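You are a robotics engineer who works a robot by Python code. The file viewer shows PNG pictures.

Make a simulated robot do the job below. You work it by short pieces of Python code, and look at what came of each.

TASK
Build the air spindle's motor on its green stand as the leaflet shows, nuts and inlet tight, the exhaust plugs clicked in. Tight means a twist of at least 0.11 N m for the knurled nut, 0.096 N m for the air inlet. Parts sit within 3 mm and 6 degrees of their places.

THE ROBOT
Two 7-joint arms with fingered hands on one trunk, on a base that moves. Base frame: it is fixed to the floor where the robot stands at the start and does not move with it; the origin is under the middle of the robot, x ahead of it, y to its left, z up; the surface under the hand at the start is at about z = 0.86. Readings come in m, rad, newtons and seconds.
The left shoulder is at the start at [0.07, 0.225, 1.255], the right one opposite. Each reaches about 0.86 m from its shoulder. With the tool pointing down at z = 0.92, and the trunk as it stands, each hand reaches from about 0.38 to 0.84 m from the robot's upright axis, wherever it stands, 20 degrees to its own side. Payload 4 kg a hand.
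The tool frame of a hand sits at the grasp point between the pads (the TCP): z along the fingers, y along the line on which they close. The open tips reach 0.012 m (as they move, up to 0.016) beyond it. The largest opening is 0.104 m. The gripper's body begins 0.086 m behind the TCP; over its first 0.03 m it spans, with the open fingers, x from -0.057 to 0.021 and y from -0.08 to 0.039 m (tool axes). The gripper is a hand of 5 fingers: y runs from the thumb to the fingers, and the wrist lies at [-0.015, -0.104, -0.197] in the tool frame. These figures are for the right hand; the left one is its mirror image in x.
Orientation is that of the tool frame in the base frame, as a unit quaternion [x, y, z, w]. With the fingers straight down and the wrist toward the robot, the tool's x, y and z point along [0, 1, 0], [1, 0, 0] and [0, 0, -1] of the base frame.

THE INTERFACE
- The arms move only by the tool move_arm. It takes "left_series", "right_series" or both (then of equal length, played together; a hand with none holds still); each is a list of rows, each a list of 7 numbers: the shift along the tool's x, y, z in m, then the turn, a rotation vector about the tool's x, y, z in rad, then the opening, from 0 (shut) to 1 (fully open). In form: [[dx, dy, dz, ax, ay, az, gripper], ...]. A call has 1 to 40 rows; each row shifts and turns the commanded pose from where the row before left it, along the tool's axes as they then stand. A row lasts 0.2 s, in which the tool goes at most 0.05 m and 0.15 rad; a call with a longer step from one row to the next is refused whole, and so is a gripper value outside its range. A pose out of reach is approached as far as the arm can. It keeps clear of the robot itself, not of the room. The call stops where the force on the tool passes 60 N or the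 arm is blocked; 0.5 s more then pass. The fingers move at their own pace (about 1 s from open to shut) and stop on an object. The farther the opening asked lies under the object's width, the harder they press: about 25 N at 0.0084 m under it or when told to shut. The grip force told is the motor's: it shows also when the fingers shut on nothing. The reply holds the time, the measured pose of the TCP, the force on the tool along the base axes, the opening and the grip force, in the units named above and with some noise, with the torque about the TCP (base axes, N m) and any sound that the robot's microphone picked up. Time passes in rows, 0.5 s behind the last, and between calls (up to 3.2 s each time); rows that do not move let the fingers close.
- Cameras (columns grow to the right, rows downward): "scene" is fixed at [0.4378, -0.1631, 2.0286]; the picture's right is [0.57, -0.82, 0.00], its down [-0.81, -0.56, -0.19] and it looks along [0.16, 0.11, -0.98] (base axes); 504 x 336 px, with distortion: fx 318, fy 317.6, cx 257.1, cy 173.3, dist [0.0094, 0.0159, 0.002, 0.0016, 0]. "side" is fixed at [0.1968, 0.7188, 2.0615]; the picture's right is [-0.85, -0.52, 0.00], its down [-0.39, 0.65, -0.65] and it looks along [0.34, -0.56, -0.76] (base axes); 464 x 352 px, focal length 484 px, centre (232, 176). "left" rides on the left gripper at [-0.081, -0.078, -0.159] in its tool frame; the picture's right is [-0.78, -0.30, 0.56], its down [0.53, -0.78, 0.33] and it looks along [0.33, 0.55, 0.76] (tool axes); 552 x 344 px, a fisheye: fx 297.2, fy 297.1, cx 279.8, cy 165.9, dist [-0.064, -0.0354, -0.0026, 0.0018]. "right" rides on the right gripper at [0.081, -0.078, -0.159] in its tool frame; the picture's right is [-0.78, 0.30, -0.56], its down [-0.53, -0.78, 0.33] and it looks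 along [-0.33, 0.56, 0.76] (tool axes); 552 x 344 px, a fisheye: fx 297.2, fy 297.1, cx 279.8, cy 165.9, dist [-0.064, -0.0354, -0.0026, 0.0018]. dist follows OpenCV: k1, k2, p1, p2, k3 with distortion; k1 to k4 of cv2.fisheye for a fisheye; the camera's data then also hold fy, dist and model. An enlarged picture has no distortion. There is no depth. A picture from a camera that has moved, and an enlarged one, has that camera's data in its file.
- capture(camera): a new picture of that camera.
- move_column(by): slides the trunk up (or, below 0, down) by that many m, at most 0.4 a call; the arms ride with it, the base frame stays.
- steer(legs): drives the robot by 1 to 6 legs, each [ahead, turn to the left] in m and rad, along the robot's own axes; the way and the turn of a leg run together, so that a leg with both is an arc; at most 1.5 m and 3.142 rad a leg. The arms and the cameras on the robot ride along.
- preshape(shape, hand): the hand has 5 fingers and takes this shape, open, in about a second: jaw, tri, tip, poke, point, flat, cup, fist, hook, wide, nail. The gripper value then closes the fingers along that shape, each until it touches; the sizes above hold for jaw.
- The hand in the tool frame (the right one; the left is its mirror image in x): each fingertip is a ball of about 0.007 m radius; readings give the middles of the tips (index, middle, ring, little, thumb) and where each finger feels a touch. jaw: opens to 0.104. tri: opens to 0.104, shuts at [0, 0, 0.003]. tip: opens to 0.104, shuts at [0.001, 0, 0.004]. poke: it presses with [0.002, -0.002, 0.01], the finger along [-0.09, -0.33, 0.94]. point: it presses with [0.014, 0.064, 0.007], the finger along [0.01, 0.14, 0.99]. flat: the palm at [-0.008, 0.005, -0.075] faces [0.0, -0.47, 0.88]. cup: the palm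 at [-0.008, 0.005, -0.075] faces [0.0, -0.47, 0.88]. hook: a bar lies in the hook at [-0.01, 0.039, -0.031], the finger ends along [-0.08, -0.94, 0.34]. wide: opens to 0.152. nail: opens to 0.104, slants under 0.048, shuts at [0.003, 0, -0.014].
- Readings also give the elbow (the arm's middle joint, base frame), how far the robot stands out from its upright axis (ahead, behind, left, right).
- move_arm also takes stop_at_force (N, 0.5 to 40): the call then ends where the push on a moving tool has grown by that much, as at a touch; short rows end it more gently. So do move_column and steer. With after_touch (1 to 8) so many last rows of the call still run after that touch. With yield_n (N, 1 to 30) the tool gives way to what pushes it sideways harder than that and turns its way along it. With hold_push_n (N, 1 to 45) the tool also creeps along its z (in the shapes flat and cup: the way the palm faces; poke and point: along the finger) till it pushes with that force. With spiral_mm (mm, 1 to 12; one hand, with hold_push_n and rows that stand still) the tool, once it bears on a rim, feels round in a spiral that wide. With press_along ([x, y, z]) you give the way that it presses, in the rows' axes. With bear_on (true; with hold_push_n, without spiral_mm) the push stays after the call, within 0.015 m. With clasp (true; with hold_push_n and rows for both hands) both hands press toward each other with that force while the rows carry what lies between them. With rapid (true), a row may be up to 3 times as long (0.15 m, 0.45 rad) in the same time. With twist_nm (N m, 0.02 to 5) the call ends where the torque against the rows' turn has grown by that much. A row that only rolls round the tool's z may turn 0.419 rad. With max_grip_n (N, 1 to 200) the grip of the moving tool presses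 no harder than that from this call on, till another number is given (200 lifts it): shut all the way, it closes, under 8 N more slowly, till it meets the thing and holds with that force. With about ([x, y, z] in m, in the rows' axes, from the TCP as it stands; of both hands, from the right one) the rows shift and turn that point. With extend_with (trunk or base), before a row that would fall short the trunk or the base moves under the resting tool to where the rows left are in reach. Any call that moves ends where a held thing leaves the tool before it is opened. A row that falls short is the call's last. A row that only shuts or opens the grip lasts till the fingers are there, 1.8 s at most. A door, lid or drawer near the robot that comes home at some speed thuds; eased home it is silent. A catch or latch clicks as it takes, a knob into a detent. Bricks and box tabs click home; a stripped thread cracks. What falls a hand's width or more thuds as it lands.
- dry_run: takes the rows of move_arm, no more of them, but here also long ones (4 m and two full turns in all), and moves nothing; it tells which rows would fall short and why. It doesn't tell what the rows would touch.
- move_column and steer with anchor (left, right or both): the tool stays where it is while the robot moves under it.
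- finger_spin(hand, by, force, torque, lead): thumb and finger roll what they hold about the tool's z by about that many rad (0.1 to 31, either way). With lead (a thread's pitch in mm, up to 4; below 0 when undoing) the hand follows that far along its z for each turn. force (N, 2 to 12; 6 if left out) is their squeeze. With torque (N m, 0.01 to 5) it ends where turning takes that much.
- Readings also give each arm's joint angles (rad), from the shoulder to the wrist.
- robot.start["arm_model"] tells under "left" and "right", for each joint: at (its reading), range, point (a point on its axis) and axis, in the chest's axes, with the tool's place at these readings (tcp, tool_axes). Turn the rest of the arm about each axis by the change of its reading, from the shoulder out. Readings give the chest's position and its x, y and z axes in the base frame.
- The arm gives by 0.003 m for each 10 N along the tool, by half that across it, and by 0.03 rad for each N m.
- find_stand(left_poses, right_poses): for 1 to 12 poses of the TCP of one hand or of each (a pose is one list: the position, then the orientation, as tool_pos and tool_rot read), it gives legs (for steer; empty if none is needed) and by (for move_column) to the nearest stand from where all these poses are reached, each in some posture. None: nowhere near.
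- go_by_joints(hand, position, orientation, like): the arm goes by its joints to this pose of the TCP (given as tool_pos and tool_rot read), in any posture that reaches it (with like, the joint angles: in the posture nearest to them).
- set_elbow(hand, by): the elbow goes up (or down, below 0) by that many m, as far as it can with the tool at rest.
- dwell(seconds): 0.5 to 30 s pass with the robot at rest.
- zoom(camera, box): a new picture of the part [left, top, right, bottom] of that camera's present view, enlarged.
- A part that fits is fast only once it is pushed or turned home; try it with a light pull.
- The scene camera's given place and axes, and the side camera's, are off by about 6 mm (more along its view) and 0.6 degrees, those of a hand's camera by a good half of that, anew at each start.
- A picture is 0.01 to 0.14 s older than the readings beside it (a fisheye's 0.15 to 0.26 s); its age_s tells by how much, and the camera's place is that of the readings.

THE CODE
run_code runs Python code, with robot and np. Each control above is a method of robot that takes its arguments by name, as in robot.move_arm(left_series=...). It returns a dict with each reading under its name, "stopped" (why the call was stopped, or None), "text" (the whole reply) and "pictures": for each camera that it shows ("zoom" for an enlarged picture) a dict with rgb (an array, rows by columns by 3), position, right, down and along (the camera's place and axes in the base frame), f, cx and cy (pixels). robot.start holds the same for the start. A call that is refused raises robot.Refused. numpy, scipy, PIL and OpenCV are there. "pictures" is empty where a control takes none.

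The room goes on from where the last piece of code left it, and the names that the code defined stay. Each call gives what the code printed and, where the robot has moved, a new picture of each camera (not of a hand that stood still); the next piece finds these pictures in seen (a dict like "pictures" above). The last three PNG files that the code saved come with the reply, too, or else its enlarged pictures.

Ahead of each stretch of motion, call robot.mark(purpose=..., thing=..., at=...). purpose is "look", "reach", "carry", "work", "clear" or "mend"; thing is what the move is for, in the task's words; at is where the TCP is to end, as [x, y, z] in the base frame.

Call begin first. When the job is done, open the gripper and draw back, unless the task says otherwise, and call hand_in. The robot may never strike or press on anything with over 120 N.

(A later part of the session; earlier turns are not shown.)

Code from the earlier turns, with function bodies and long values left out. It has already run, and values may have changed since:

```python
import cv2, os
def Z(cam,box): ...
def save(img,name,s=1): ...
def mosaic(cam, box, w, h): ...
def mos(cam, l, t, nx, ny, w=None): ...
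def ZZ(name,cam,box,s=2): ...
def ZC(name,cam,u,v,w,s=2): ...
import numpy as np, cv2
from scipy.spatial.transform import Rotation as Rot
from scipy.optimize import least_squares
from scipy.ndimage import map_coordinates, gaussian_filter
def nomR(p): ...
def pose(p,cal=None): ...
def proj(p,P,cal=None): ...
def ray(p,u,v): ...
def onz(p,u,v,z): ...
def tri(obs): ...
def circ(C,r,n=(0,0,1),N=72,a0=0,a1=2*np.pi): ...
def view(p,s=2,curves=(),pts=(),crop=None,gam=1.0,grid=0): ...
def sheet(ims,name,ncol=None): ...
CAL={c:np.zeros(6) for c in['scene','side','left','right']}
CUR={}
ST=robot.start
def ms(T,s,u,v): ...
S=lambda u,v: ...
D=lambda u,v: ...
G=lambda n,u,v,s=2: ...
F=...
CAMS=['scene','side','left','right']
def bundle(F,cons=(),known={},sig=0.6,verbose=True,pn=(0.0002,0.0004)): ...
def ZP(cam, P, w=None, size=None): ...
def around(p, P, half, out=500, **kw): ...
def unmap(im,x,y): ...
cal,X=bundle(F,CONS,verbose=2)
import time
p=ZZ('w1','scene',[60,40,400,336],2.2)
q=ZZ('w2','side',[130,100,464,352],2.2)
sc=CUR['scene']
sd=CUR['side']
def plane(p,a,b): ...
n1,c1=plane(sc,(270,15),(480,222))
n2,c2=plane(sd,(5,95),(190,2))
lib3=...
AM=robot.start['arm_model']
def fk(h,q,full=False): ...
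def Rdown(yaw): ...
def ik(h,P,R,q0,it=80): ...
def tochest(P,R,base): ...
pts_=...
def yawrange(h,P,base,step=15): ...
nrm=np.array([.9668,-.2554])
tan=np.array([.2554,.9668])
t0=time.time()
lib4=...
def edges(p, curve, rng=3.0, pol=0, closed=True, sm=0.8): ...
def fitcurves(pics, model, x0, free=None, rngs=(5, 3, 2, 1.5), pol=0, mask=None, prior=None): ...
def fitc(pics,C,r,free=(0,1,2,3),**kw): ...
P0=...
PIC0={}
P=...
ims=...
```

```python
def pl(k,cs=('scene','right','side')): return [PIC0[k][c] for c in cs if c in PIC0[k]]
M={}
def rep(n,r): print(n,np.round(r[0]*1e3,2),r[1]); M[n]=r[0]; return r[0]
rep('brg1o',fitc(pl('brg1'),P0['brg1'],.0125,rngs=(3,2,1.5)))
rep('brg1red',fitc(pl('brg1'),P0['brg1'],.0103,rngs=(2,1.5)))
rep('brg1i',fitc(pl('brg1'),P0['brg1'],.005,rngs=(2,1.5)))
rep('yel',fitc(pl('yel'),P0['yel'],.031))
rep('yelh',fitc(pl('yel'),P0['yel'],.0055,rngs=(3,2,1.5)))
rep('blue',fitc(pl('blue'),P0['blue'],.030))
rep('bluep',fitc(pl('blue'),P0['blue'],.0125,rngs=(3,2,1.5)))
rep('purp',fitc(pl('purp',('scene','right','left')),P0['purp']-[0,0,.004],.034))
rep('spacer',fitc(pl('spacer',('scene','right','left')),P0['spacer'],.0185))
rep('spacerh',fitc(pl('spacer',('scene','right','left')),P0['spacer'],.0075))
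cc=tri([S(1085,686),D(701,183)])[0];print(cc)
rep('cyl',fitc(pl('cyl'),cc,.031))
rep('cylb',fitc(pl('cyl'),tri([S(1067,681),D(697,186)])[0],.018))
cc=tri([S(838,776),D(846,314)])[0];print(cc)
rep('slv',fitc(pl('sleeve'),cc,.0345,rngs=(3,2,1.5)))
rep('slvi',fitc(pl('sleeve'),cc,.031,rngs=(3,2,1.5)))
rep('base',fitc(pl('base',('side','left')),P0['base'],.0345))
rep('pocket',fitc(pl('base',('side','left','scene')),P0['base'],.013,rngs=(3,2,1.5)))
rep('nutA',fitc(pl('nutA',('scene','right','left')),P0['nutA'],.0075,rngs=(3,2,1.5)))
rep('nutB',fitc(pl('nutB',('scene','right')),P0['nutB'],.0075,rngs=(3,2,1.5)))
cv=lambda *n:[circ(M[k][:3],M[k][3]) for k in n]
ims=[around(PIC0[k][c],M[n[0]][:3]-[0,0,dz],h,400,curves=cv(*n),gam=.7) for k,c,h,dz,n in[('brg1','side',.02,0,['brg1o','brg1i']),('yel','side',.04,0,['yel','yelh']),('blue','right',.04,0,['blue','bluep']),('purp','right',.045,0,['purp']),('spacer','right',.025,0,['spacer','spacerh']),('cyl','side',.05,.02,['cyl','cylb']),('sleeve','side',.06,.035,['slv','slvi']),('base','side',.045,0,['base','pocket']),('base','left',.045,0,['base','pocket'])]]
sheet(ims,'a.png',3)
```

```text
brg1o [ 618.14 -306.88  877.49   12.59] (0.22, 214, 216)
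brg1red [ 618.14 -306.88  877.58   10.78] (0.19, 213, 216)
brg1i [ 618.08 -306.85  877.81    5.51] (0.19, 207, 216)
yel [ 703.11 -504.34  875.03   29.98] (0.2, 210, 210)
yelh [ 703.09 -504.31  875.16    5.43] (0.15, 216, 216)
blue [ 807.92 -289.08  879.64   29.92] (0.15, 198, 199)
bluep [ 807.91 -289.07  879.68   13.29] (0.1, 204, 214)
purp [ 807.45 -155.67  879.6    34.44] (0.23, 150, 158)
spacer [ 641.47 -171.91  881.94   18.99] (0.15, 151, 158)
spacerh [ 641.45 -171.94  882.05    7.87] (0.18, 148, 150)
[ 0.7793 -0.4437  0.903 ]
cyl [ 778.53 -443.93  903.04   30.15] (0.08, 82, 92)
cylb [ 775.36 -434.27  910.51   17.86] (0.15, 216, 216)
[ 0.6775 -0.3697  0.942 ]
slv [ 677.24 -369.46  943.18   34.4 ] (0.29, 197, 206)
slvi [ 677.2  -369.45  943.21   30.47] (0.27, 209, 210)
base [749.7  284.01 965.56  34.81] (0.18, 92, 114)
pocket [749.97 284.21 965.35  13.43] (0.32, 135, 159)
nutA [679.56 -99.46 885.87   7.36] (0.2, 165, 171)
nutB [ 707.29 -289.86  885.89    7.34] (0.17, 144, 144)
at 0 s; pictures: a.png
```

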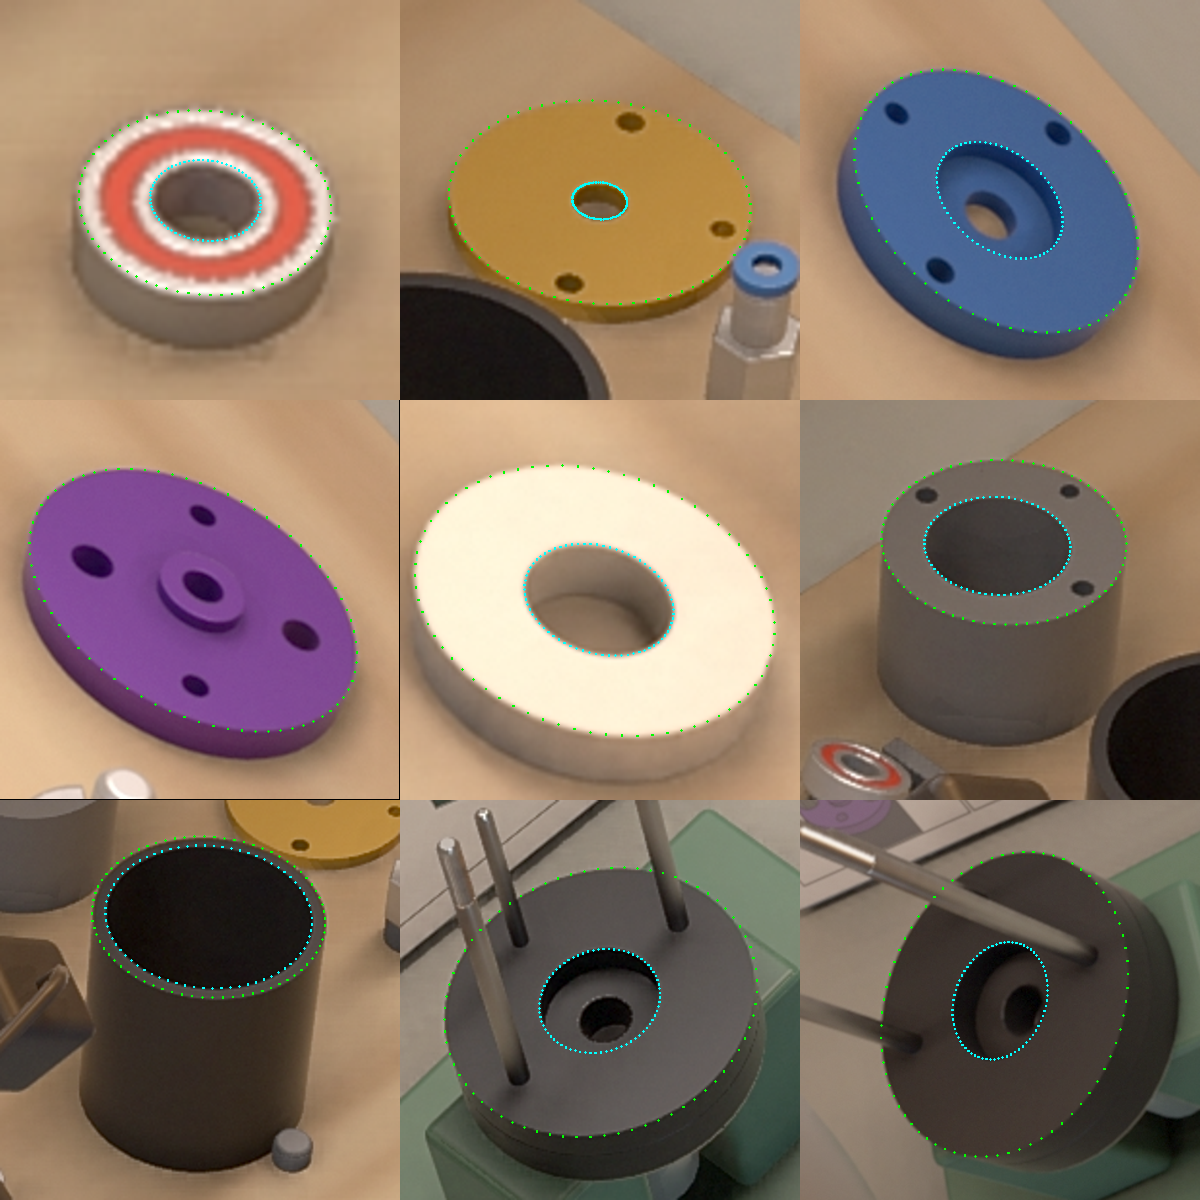

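```python
def pol2(r,a): return np.array([r*np.cos(a),r*np.sin(a),0])
def plate(x):
    C=x[:3];a=x[3]  # a: azimuth of pin hole
    return [circ(C,x[4]),circ(C+pol2(x[5],a+np.pi/2),x[6],N=24),circ(C+pol2(x[5],a-np.pi/2),x[6],N=24),circ(C+pol2(x[7],a),x[8],N=24)]
def az(v): return np.arctan2(v[1],v[0])
def repp(n,r): x=r[0]; M[n]=x; print(n,np.round(x[:3]*1e3,2),'az',round(np.degrees(x[3]),2),np.round(x[4:]*1e3,2),r[1])
C=M['yel'][:3]; repp('yelP',fitcurves(pl('yel'),plate,np.r_[C,az(onz(*S(1074,975),C[2])-C),.03,.025,.003,.025,.0025],rngs=(3,2,1.5)))
C=M['blue'][:3]; repp('blueP',fitcurves(pl('blue'),plate,np.r_[C,az(onz(*S(756,405.5),C[2])-C),.03,.025,.003,.025,.0025],rngs=(3,2,1.5)))
C=onz(*S(1071,685),.9105); repp('cylP',fitcurves(pl('cyl'),plate,np.r_[C,az(onz(*S(1115,727),C[2])-C),.03,.025,.003,.025,.0025],rngs=(3,2,1.5)))
print('bore off',(M['cylb'][:3]-M['cylP'][:3])*1e3)
def cap(x):
    C=x[:3];a=x[3]
    return [circ(C,x[4]),circ(C+pol2(x[5],a+np.pi/2),x[6],N=24),circ(C+pol2(x[5],a-np.pi/2),x[6],N=24),circ(C+pol2(x[7],a),x[8],N=24),circ(C+pol2(x[7],a+np.pi),x[8],N=24),circ(C+[0,0,x[9]],x[10],N=24),circ(C+[0,0,x[9]],x[11],N=24)]
C=M['purp'][:3]; repp('purpP',fitcurves(pl('purp',('scene','right')),cap,np.r_[C,az(onz(*S(490.5,268.5),C[2])-C),.0345,.025,.003,.022,.0043,.0045,.0043,.009],rngs=(3,2,1.5)))
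rep('nutAh',fitc(pl('nutA',('scene','right')),M['nutA'][:3],.003,rngs=(2,1.5)))
ims=[around(PIC0[k][c],P0[k]-[0,0,dz],h,400,gam=.7) for k,h,dz in[('v2',.028,0),('inlet',.03,0),('plug1',.025,.012)] for c in('scene','right','side')]
sheet(ims,'a.png',3); IM=ims
```

```text
yelP [ 703.08 -504.32  875.14] az -166.8 [29.96 24.99  2.83 24.98  2.42] (0.19, 427, 427)
blueP [ 807.91 -289.07  879.7 ] az 85.99 [29.92 24.94  2.79 25.01  2.39] (0.15, 389, 391)
cylP [ 774.92 -436.64  910.46] az -100.88 [29.93 24.95  2.8  25.03  2.41] (0.17, 425, 428)
bore off [0.4461 2.3644 0.0462]
purpP [ 807.39 -155.67  879.73] az 118.37 [34.43 24.95  2.76 22.03  4.16  3.92  4.19  8.73] (0.23, 391, 432)
nutAh [679.49 -99.33 885.81   2.84] (0.2, 134, 144)
at 0 s; pictures: a.png
```

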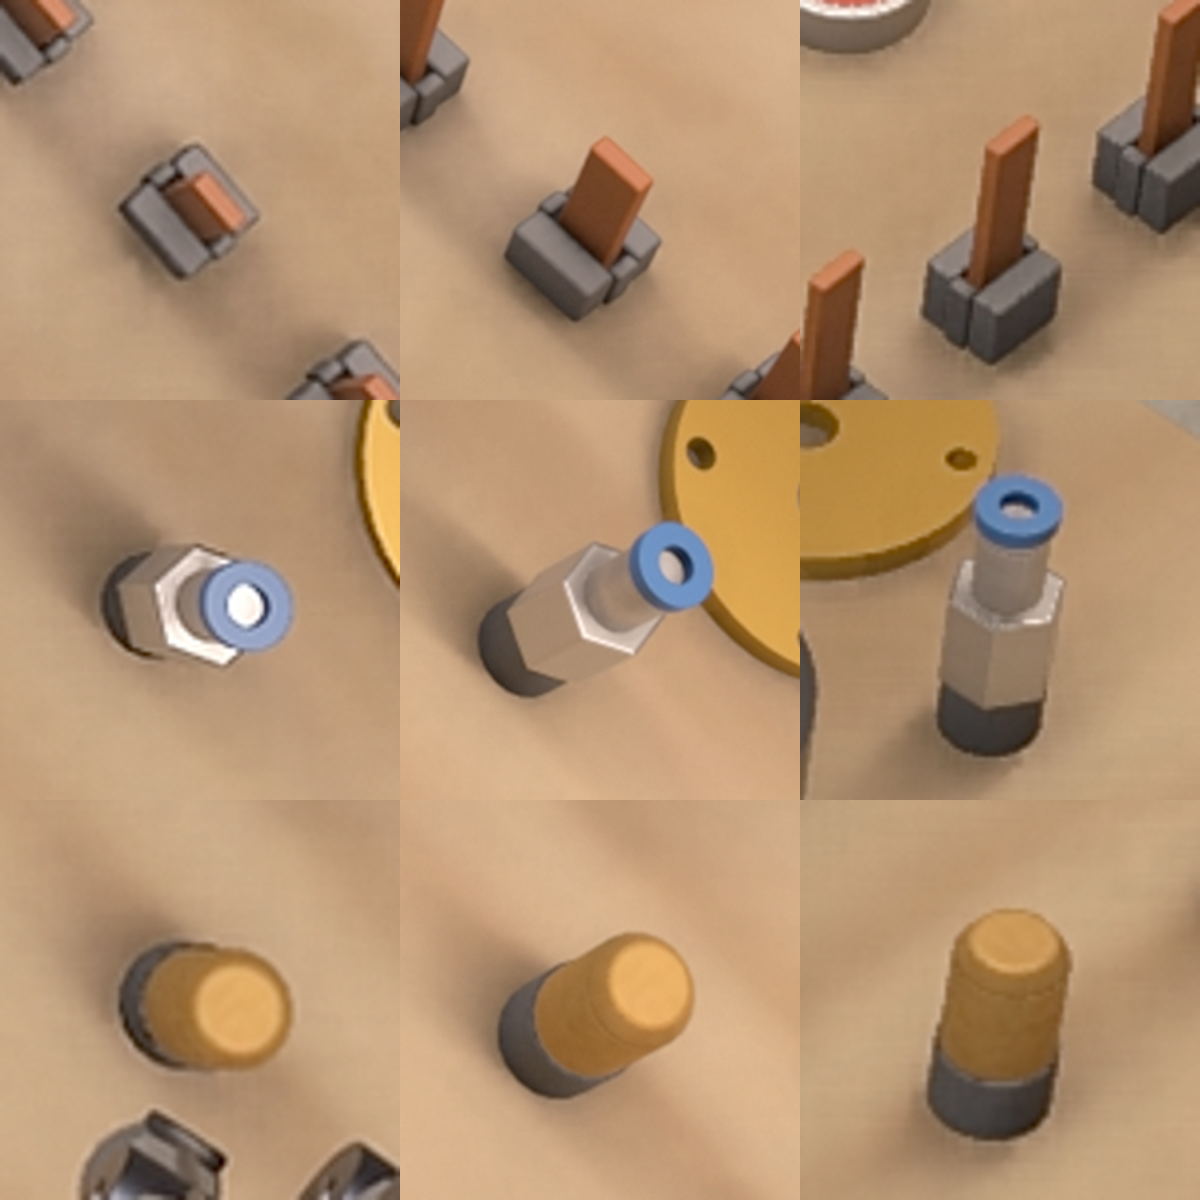

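```python
def rodr(a,t):
    K=np.array([[0,-a[2],a[1]],[a[2],0,-a[0]],[-a[1],a[0],0]]); return np.eye(3)+np.sin(t)*K+(1-np.cos(t))*K@K
for h in AM:
    AM[h]['A']=np.array(AM[h]['axis']);AM[h]['A']/=np.linalg.norm(AM[h]['A'],axis=1)[:,None];AM[h]['P']=np.array(AM[h]['point'])
def fk(h,q,full=False):
    m=AM[h]; R=np.eye(3); t=np.zeros(3); pts=np.zeros((7,3));axs=np.zeros((7,3))
    for i in range(7):
        a=m['A'][i];p0=m['P'][i]; pts[i]=R@p0+t;axs[i]=R@a
        Ri=rodr(a,q[i]-m['at'][i]); t=R@(p0-Ri@p0)+t; R=R@Ri
    P=R@np.array(m['tcp'])+t; Rt=R@np.array(m['tool_axes']).T
    return (P,Rt,pts,axs) if full else (P,Rt)
pts_={'stand':[.750,.284,.975],'standH':[.750,.284,1.08],'yel':[.703,-.504,.875],'cyl':[.775,-.437,.90],'blue':[.808,-.289,.877],'vane':[.57,-.26,.905],'inlet':[.651,-.465,.9]}
def yawrange(h,P,base,step=10,y0=None):
    ok=[]
    Pc,_=tochest(P,np.eye(3),base)
    y0=int(round((np.degrees(az(Pc-AM[h]['P'][1])+base[2]))/10)*10) if y0 is None else y0
    Pc,Rc=tochest(P,Rdown(y0),base)
    qs,e,m=ik(h,Pc,Rc,AM[h]['at'])
    for sg in(1,-1):
        qq=qs.copy()
        for y in range(y0 if sg>0 else y0-step,y0+sg*190,sg*step):
            Pc,Rc=tochest(P,Rdown(y),base); qq,e,m=ik(h,Pc,Rc,qq,40)
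            if e<0.002: ok.append(y)
            else: break
    return (min(ok),max(ok)) if ok else None
t0=time.time()
for s,hd,z in[(0.16,45,1.255),(0.16,45,1.17),(0.13,45,1.17),(0.11,55,1.17),(0.14,55,1.17),(0.11,55,1.10),(0.11,55,1.21),(0.17,35,1.17)]:
    xy=0.09*nrm+s*tan; base=(xy[0],xy[1],np.radians(hd),z)
    print(s,hd,z,{k:yawrange('right',P,base) for k,P in pts_.items()})
print(time.time()-t0)
```

```text
0.16 45 1.255 {'stand': (-30, 130), 'standH': (-40, 140), 'yel': (-130, 0), 'cyl': (-130, 20), 'blue': (-150, 70), 'vane': (-120, -10), 'inlet': (-170, 40)}
0.16 45 1.17 {'stand': (-40, 140), 'standH': (-40, 170), 'yel': (-140, 10), 'cyl': (-140, 30), 'blue': (-170, 80), 'vane': None, 'inlet': (-180, 50)}
0.13 45 1.17 {'stand': (-30, 120), 'standH': (-30, 150), 'yel': (-150, 30), 'cyl': (-140, 40), 'blue': (-170, 90), 'vane': (-190, -60), 'inlet': (-190, 70)}
0.11 55 1.17 {'stand': (-70, 150), 'standH': (-70, 180), 'yel': (-80, 10), 'cyl': (-140, 30), 'blue': (-170, 90), 'vane': None, 'inlet': (-180, 60)}
0.14 55 1.17 {'stand': (-100, 180), 'standH': (-90, 190), 'yel': (-140, -40), 'cyl': (-140, 20), 'blue': (-170, 80), 'vane': None, 'inlet': (-180, 40)}
0.11 55 1.1 {'stand': (-70, 180), 'standH': (-50, 160), 'yel': (-150, -40), 'cyl': (-140, 40), 'blue': (-170, 100), 'vane': None, 'inlet': (-180, -60)}
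0.11 55 1.21 {'stand': (-70, 140), 'standH': (-70, 180), 'yel': (-140, -30), 'cyl': (-140, 30), 'blue': (-170, 80), 'vane': (-190, -50), 'inlet': (-180, 50)}
0.17 35 1.17 {'stand': (0, 100), 'standH': (0, 130), 'yel': (-140, 20), 'cyl': (-140, 30), 'blue': (-160, 80), 'vane': (-190, 130), 'inlet': (-180, 60)}
32.30160737037659
at 0 s; pictures: none, as the robot has not moved
```

```python
pts_={'stand':[.750,.284,.975],'standH':[.750,.284,1.08],'yel':[.703,-.504,.875],'cyl':[.775,-.437,.90],'blue':[.808,-.289,.877],'v0':[.589,-.19,.905],'v4':[.553,-.33,.905],'brg1':[.618,-.307,.875],'nutA':[.68,-.1,.88]}
for s,hd,z in[(0.2,38,1.17),(0.2,38,1.21),(0.2,42,1.19),(0.22,33,1.17),(0.18,40,1.19)]:
    xy=0.09*nrm+s*tan; base=(xy[0],xy[1],np.radians(hd),z)
    print(s,hd,z,{k:yawrange('right',P,base,y0=None if k[0] not in 'vn' else -10) for k,P in pts_.items()})
def quat(R): return list(Rot.from_matrix(R).as_quat())
poses=[list(P)+quat(Rdown(y)) for P,y in[([.75,.284,.975],-20),([.75,.284,.975],90),([.703,-.504,.875],-60),([.808,-.289,.877],65),([.589,-.19,.905],-14),([.775,-.437,.9],-40)]]
print(robot.find_stand(right_poses=poses)['text'])
```

```text
0.2 38 1.17 {'stand': (-30, 130), 'standH': (-30, 160), 'yel': (-130, 10), 'cyl': (-130, 20), 'blue': (-160, 60), 'v0': (-190, -10), 'v4': (-190, 170), 'brg1': (-200, 130), 'nutA': (-170, 170)}
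0.2 38 1.21 {'stand': (-30, 110), 'standH': (-30, 150), 'yel': (-130, 0), 'cyl': (-130, 20), 'blue': (-150, 70), 'v0': (-120, 170), 'v4': (-190, 170), 'brg1': (-190, 130), 'nutA': (-110, 170)}
0.2 42 1.19 {'stand': (-50, 140), 'standH': (-50, 200), 'yel': (-130, 0), 'cyl': (-130, 20), 'blue': (-160, 70), 'v0': (-120, -20), 'v4': (-190, 170), 'brg1': (-200, 130), 'nutA': (-110, 170)}
0.22 33 1.17 {'stand': (-20, 110), 'standH': (-20, 150), 'yel': (-130, 0), 'cyl': (-130, 20), 'blue': (-150, 70), 'v0': (-190, 170), 'v4': (-190, 170), 'brg1': (-200, 130), 'nutA': (-110, 170)}
0.18 40 1.19 {'stand': (-30, 120), 'standH': (-30, 150), 'yel': (-140, 10), 'cyl': (-130, 20), 'blue': (-160, 80), 'v0': (-110, 170), 'v4': (-190, 170), 'brg1': (-200, 130), 'nutA': (-110, 170)}
legs: [[0.075, 0.0], [0.0, 1.047]]
by: 0.0
at 0 s; pictures: scene, side
```

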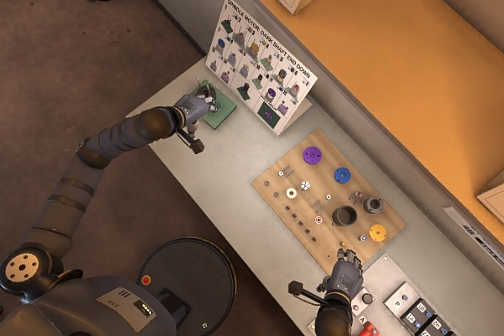

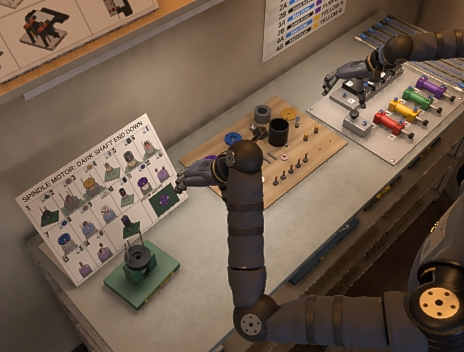

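```python
def upd(r):
    global ST
    ST=r
    for c,p in r.get('pictures',{}).items():
        if c in CAMS: p=dict(p);p['cam']=c;CUR[c]=p
    return r
def cap(*cams):
    for c in cams:
        r=robot.capture(camera=c); p=dict(r['pictures'][c]);p['cam']=c;CUR[c]=p
    return r
robot.mark(purpose='reach',thing='parts board and green stand',at=[0.745,0.192,1.136])
r=upd(robot.steer(legs=[[0,1.012],[0.211,-0.297]]))
print(r['text'])
```

```text
time_s: 4.8
left_tool_pos: [0.487, 0.6761, 1.1727]
left_tool_rot: [0.41, 0.912, 0.0, -0.001]
left_force: [0.6, 0.3, 0.1]
left_torque: [0.05, 0.01, 0.01]
left_finger_gap: 0.1036
left_finger_force: 0.1
left_shape: jaw
left_fingertips: [[-0.0054, 0.0581, 0.0028], [0.0114, 0.0588, 0.0039], [0.028, 0.0599, 0.0002], [0.0435, 0.0562, -0.0199], [0.0007, -0.0595, 0.0026]]
left_joint angles: [1.22, 0.422, -0.672, 1.698, 0.693, -1.883, 0.703]
left_elbow: [0.1744, 0.6616, 1.164]
right_tool_pos: [0.742, 0.1978, 1.1365]
right_tool_rot: [0.41, 0.912, 0.0, 0.0]
right_force: [0.3, -0.3, 1.1]
right_torque: [0.02, -0.01, 0.02]
right_finger_gap: 0.1036
right_finger_force: 0.1
right_shape: jaw
right_fingertips: [[0.006, 0.0582, 0.0027], [-0.0111, 0.059, 0.0047], [-0.0285, 0.0591, 0.001], [-0.0429, 0.0578, -0.0189], [0.0002, -0.0596, 0.0021]]
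right_joint angles: [-0.119, 1.92, 0.171, 2.084, 1.489, -0.908, 0.709]
right_elbow: [0.5671, -0.17, 1.3679]
trunk travel left (down, up): [-0.75, 0.19]
robot x, y, heading: [0.1343, 0.1604, 0.724]
stands out: [0.684, 0.27, 0.427, 0.612]
chest position: [0.1326, 0.1593, 1.2547]
chest axes: [[0.7478, 0.6639, 0.0005], [-0.6639, 0.7478, 0.0], [-0.0004, -0.0003, 1.0]]
at 5 s; pictures: scene, right, left, side
```

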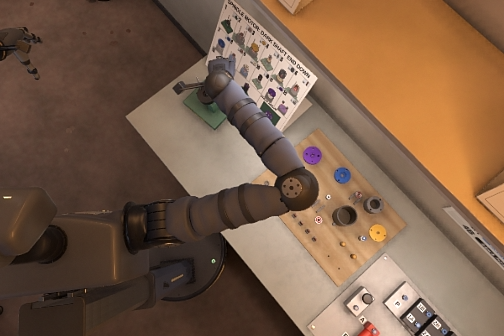

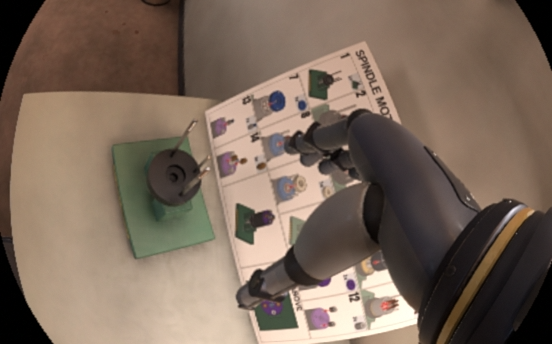

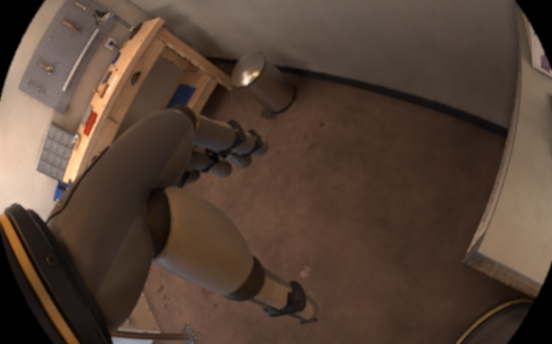

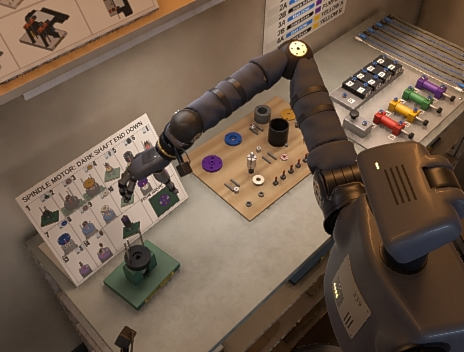

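```python
PIC1={}
PIC1['base']={'right':ZP('right',P0['base']+[0,0,.04],w=110),'side':ZP('side',P0['base']+[0,0,.04],w=80)}
for k in['purp','nutA','nutB','spacer','rotor','brg2','blue']: PIC1[k]={'side':ZP('side',P0[k])}
PIC1['plug2']={'scene':ZP('scene',P0['plug2'])}
a=ZZ('l1','right',[205,70,325,190]);b=ZZ('l2','right',[215,160,335,280])
p=PIC1['base']['right']
im1=view(p,2,gam=.7,pts=[X['studL'],X['studR'],X['pin'],M['base'][:3]]); im1.save('a.png')
sheet([view(a,1.4,gam=.8),view(b,1.4,gam=.8)],'b.png')
os.remove('l1.png');os.remove('l2.png')
```

```text
at 5 s; pictures: a.png, b.png
```

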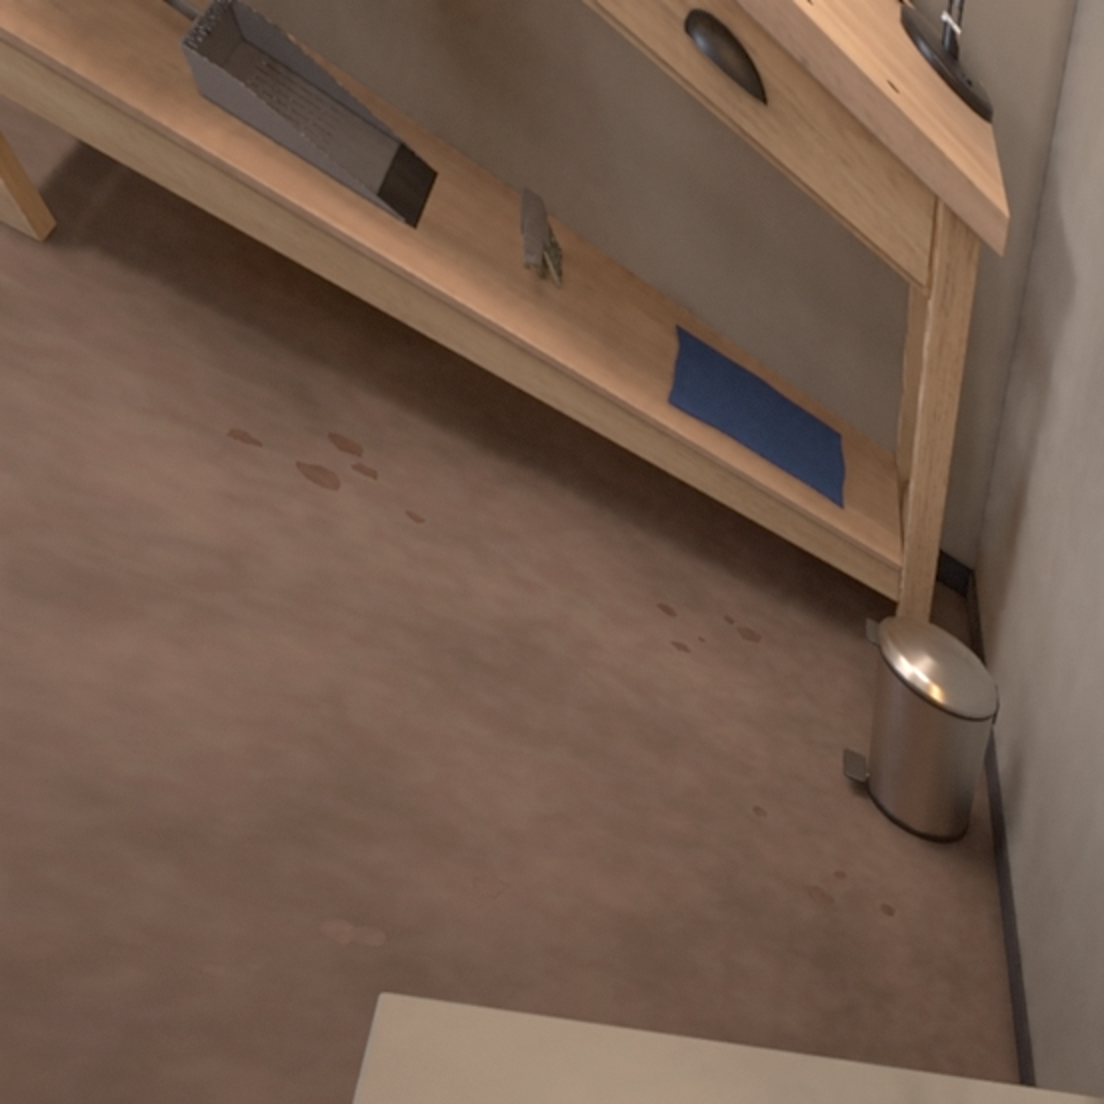

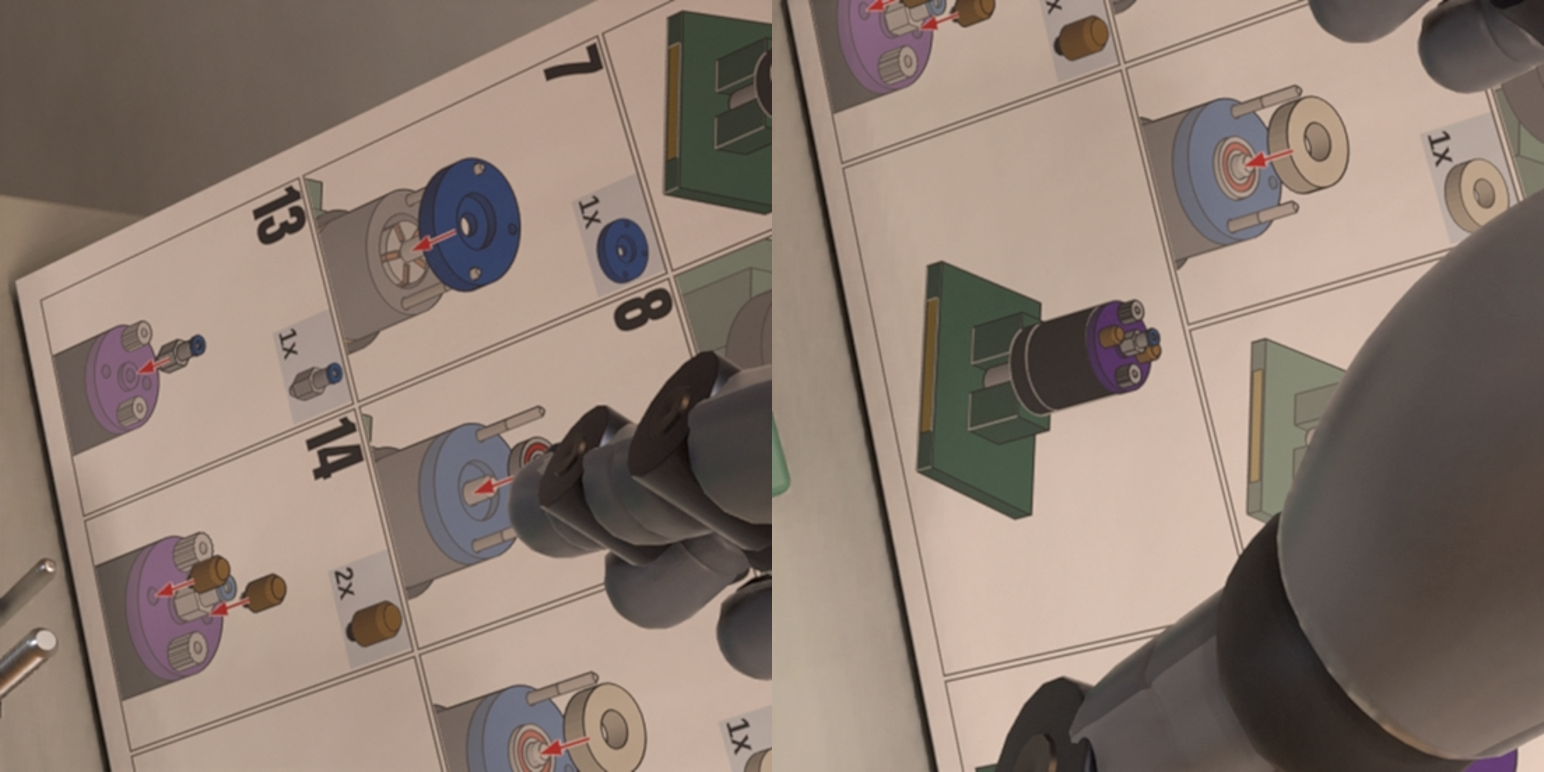

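```python
def fresh():
    for c in CAMS: r=cap(c)
    return r
r=fresh(); print(r['text'][:300]); print([k for k in r])
PIC1['base']={'right':ZP('right',P0['base']+[0,0,.04],w=110),'side':ZP('side',P0['base']+[0,0,.04],w=80)}
p=PIC1['base']['right']
im1=view(p,2,gam=.7,pts=[X['studL'],X['studR'],X['pin'],M['base'][:3]]); im1.save('a.png')
```

```text
taken
['stopped', 'text', 'taken', 'pictures']
at 5 s; pictures: a.png
```

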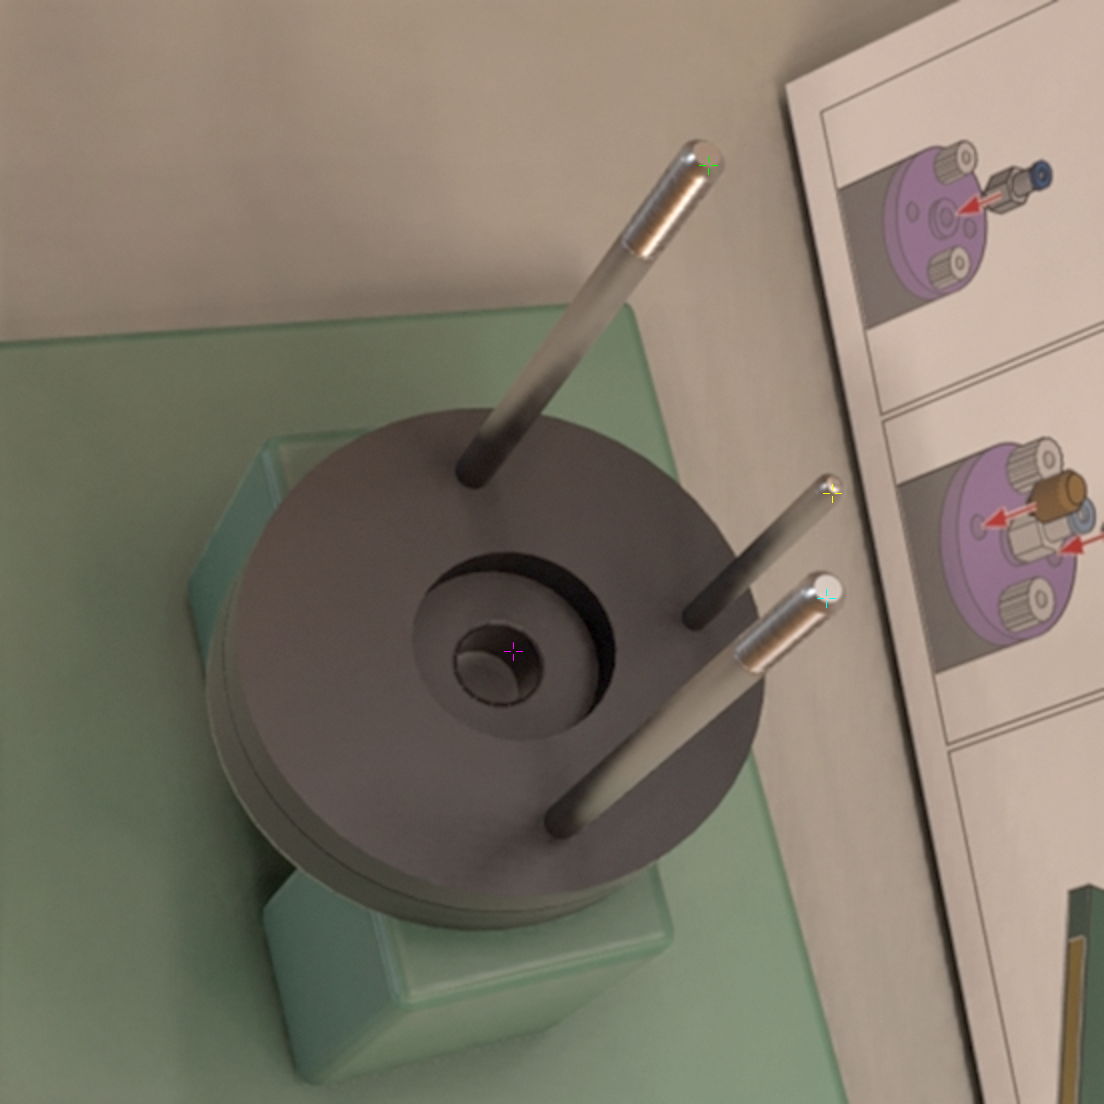

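```python
def oc(p,C,r,sig=0.35,rngs=(6,4,2,1.5),**kw):
    x,q=fitc([p],C,r,free=(0,1,3),rngs=rngs,**kw); u,v=proj(p,x[:3])
    return (p,u,v,sig),x,q
def addc(name,p,C,r,**kw):
    o,x,q=oc(p,C,r,**kw)
    good=q[1]>=28 and abs(x[3]-r)<0.03*r+0.0003
    print(name,p['cam'],np.round((x[:2]-C[:2])*1e3,2),round(x[3]*1e3,2),q,'' if good else 'REJ')
    if good: F.setdefault(name,[]).append(o)
for k in['vane1','vane5','brg1','yel_c','spacer','nutA','nutB','brg2']: F.pop(k)
CIR={'brg1':('brg1','brg1red'),'yel':('yel','yel'),'blue':('blue','bluep'),'spacer':('spacer','spacer'),'nutA':('nutA','nutA'),'nutB':('nutB','nutB'),'cylb':('cyl','cylb'),'purpo':('purp','purp'),'slv':('sleeve','slv'),'pocket':('base','pocket')}
for n,(k,m) in CIR.items():
    for c,p in PIC0[k].items():
        if c=='side' and k in('spacer','nutA','nutB','purp'): continue
        if c=='left' and k in('cyl',): continue
        if c=='scene' and k=='base': continue
        addc(n,p,M[m][:3],M[m][3],rngs=(2,1.5))
    for c,p in PIC1.get(k,{}).items(): addc(n,p,M[m][:3],M[m][3],rngs=(4,2,1.5))
p=PIC1['base']['right']
F['studL'].append((p,706/2,157/2,1));F['studR'].append((p,827/2,588/2,1));F['pin'].append((p,832/2,484/2,1))
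F['studLb'].append((p,473/2,472/2,1));F['studRb'].append((p,562/2,822/2,1));F['pinb'].append((p,695/2,617/2,1))
CONS=[lambda X:(X['studL']-X['studLb'])[:2]/.0002,lambda X:(X['studR']-X['studRb'])[:2]/.0002,lambda X:(X['pin']-X['pinb'])[:2]/.0002,
 lambda X:((X['studLb']+X['studRb'])/2-X['pocket'])/.0002,
 lambda X:np.array([X['studL'][2]-X['studR'][2],X['studLb'][2]-X['studRb'][2],X['pinb'][2]-X['studRb'][2],X['bc1'][2]-X['bc2'][2],X['plug1'][2]-X['plug2'][2],X['nutA'][2]-X['nutB'][2],X['blue1'][2]-X['blue2'][2],X['blue3'][2]-X['blue2'][2]])/.0002]
cal,X=bundle(F,CONS,verbose=1); CAL.update(cal)
for k in['pocket','studL','studR','pin','brg1','bc1']: print(k,X[k])
robot.mark(purpose='reach',thing='first bearing',at=[0.618,-0.307,0.876])
r=upd(robot.preshape(shape='tip',hand='right')); print(r['right_fingertips'],r['right_tool_pos'],r['right_finger_gap'])
fresh()
def tool(h='right',r=None):
    r=ST if r is None else r
    return np.array(r[h+'_tool_pos']),Rot.from_quat(r[h+'_tool_rot']).as_matrix()
P,R=tool()
ps=ZP('side',P+R@[0,-.01,-.05],w=100); pr=ZP('right',P+R@[-.01,0,-.01],w=240)
tips=[P+R@np.array(t) for t in r['right_fingertips']]
sheet([view(ps,1.9,pts=tips,gam=.6),view(pr,1.2,pts=tips,gam=.6)],'a.png')
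```

```text
brg1 scene [-0.07 -0.21] 10.76 (0.06, 72, 72) 
brg1 side [-0.13  0.16] 10.69 (0.11, 72, 72) 
brg1 right [0.05 0.03] 10.79 (0.15, 72, 72) 
yel scene [-0.12 -0.09] 29.97 (0.05, 72, 72) 
yel side [-0.17  0.29] 29.95 (0.07, 69, 70) 
yel right [ 0.09 -0.03] 29.97 (0.1, 68, 68) 
blue scene [ 0.06 -0.39] 13.4 (0.09, 72, 72) 
blue side [ 0.01 -0.02] 13.26 (0.06, 70, 70) 
blue right [-0.03  0.06] 13.28 (0.05, 72, 72) 
blue left [-0.91 -3.31] 11.01 (0.39, 25, 33) REJ
blue side [ 0.01 -0.02] 13.27 (0.06, 71, 71) 
spacer scene [ 0.14 -0.21] 18.89 (0.04, 72, 72) 
spacer right [-0.03  0.04] 19.0 (0.05, 72, 72) 
spacer left [-0.85 -0.59] 19.31 (0.35, 12, 16) REJ
spacer side [-0.06  0.32] 18.99 (0.05, 72, 72) 
nutA scene [ 0.11 -0.1 ] 7.3 (0.05, 72, 72) 
nutA right [-0.15  0.06] 7.42 (0.1, 72, 72) 
nutA left [ 0.4  -0.14] 7.29 (0.45, 22, 29) REJ
nutA side [-0.11  0.48] 7.4 (0.1, 72, 72) 
nutB scene [ 0.03 -0.13] 7.29 (0.05, 72, 72) 
nutB right [-0.03  0.05] 7.35 (0.15, 72, 72) 
nutB left [-1.4   0.12] 6.94 (0.56, 17, 25) REJ
nutB side [-0.1   0.47] 7.41 (0.12, 72, 72) 
cylb scene [-0.09 -0.25] 17.89 (0.06, 72, 72) 
cylb side [-0.1   0.13] 17.81 (0.04, 72, 72) 
cylb right [0.05 0.03] 17.86 (0.06, 72, 72) 
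purpo scene [ 0.17 -0.35] 34.47 (0.04, 72, 72) 
purpo right [-0.06  0.09] 34.43 (0.07, 72, 72) 
purpo left [-0.36 -0.  ] 34.91 (0.51, 11, 14) REJ
purpo side [0.02 0.16] 34.46 (0.06, 71, 71) 
slv scene [-0.12 -0.27] 34.43 (0.05, 71, 72) 
slv side [-0.34  0.32] 34.42 (0.06, 66, 67) 
slv right [0.05 0.02] 34.4 (0.09, 67, 67) 
pocket side [ 0.29 -0.18] 13.3 (0.06, 60, 60) 
pocket left [-0.12 -0.05] 13.45 (0.11, 59, 59) 
pocket right [0.41 0.74] 13.46 (0.08, 69, 69) 
pocket side [ 0.29 -0.21] 13.3 (0.06, 59, 59) 
Traceback (most recent call last):
  File "code19", line 25, in <module>
    cal,X=bundle(F,CONS,verbose=1); CAL.update(cal)
          ~~~~~~^^^^^^^^^^^^^^^^^^
ValueError: too many values to unpack (expected 3)
at 5 s; pictures: none, as the robot has not moved
```

```python
_tri=tri
def tri(obs): return _tri([o[:3] for o in obs])
cal,X=bundle(F,CONS,verbose=1); CAL.update(cal)
for k in['pocket','studL','studR','pin','brg1','bc1']: print(k,X[k])
robot.mark(purpose='reach',thing='first bearing',at=[0.618,-0.307,0.876])
r=upd(robot.preshape(shape='tip',hand='right')); print(r['right_fingertips'],r['right_tool_pos'],r['right_finger_gap'])
fresh()
def tool(h='right',r=None):
    r=ST if r is None else r
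    return np.array(r[h+'_tool_pos']),Rot.from_quat(r[h+'_tool_rot']).as_matrix()
P,R=tool()
ps=ZP('side',P+R@[0,-.01,-.05],w=100); pr=ZP('right',P+R@[-.01,0,-.01],w=240)
tips=[P+R@np.array(t) for t in r['right_fingertips']]
sheet([view(ps,1.9,pts=tips,gam=.6),view(pr,1.2,pts=tips,gam=.6)],'a.png')
```

```text
scene [-1.6 -1.6 -9.7] [ 0.47 -0.09 -0.52] sd [2.8 3.  2.9] [0.13 0.13 0.14]
side [ 0.5 -0.9 -0.9] [-0.18 -0.08 -0.29] sd [2.8 2.7 3.1] [0.1  0.13 0.12]
left [ 3.1 -1.   5.7] [ 0.06  0.1  -0.06] sd [2.3 2.  3.5] [0.19 0.22 0.23]
right [-0.6 -0.1 -6.5] [-0.01  0.13  0.09] sd [1.9 1.8 3.4] [0.14 0.1  0.11]
rms 0.20351899363760842 [('bc1', 'scene', 0.7), ('bc1', 'right', 0.7), ('studLb', 'left', 0.7), ('inlet', 'right', 0.5), ('purpo', 'scene', 0.3)]
pocket [0.7495 0.2845 0.9663]
studL [0.7522 0.3095 1.0616]
studR [0.7469 0.2596 1.0617]
pin [0.7745 0.282  1.0189]
brg1 [ 0.6176 -0.3064  0.8778]
bc1 [ 0.5869 -0.0266  0.8697]
[[0.0007, 0.0586, 0.003], [-0.009, -0.0031, -0.0453], [-0.024, -0.0072, -0.0533], [-0.0373, -0.0087, -0.0568], [0.0002, -0.0596, 0.0021]] [0.7436, 0.1982, 1.1359] 0.1033
at 6 s; pictures: scene, side, a.png
```

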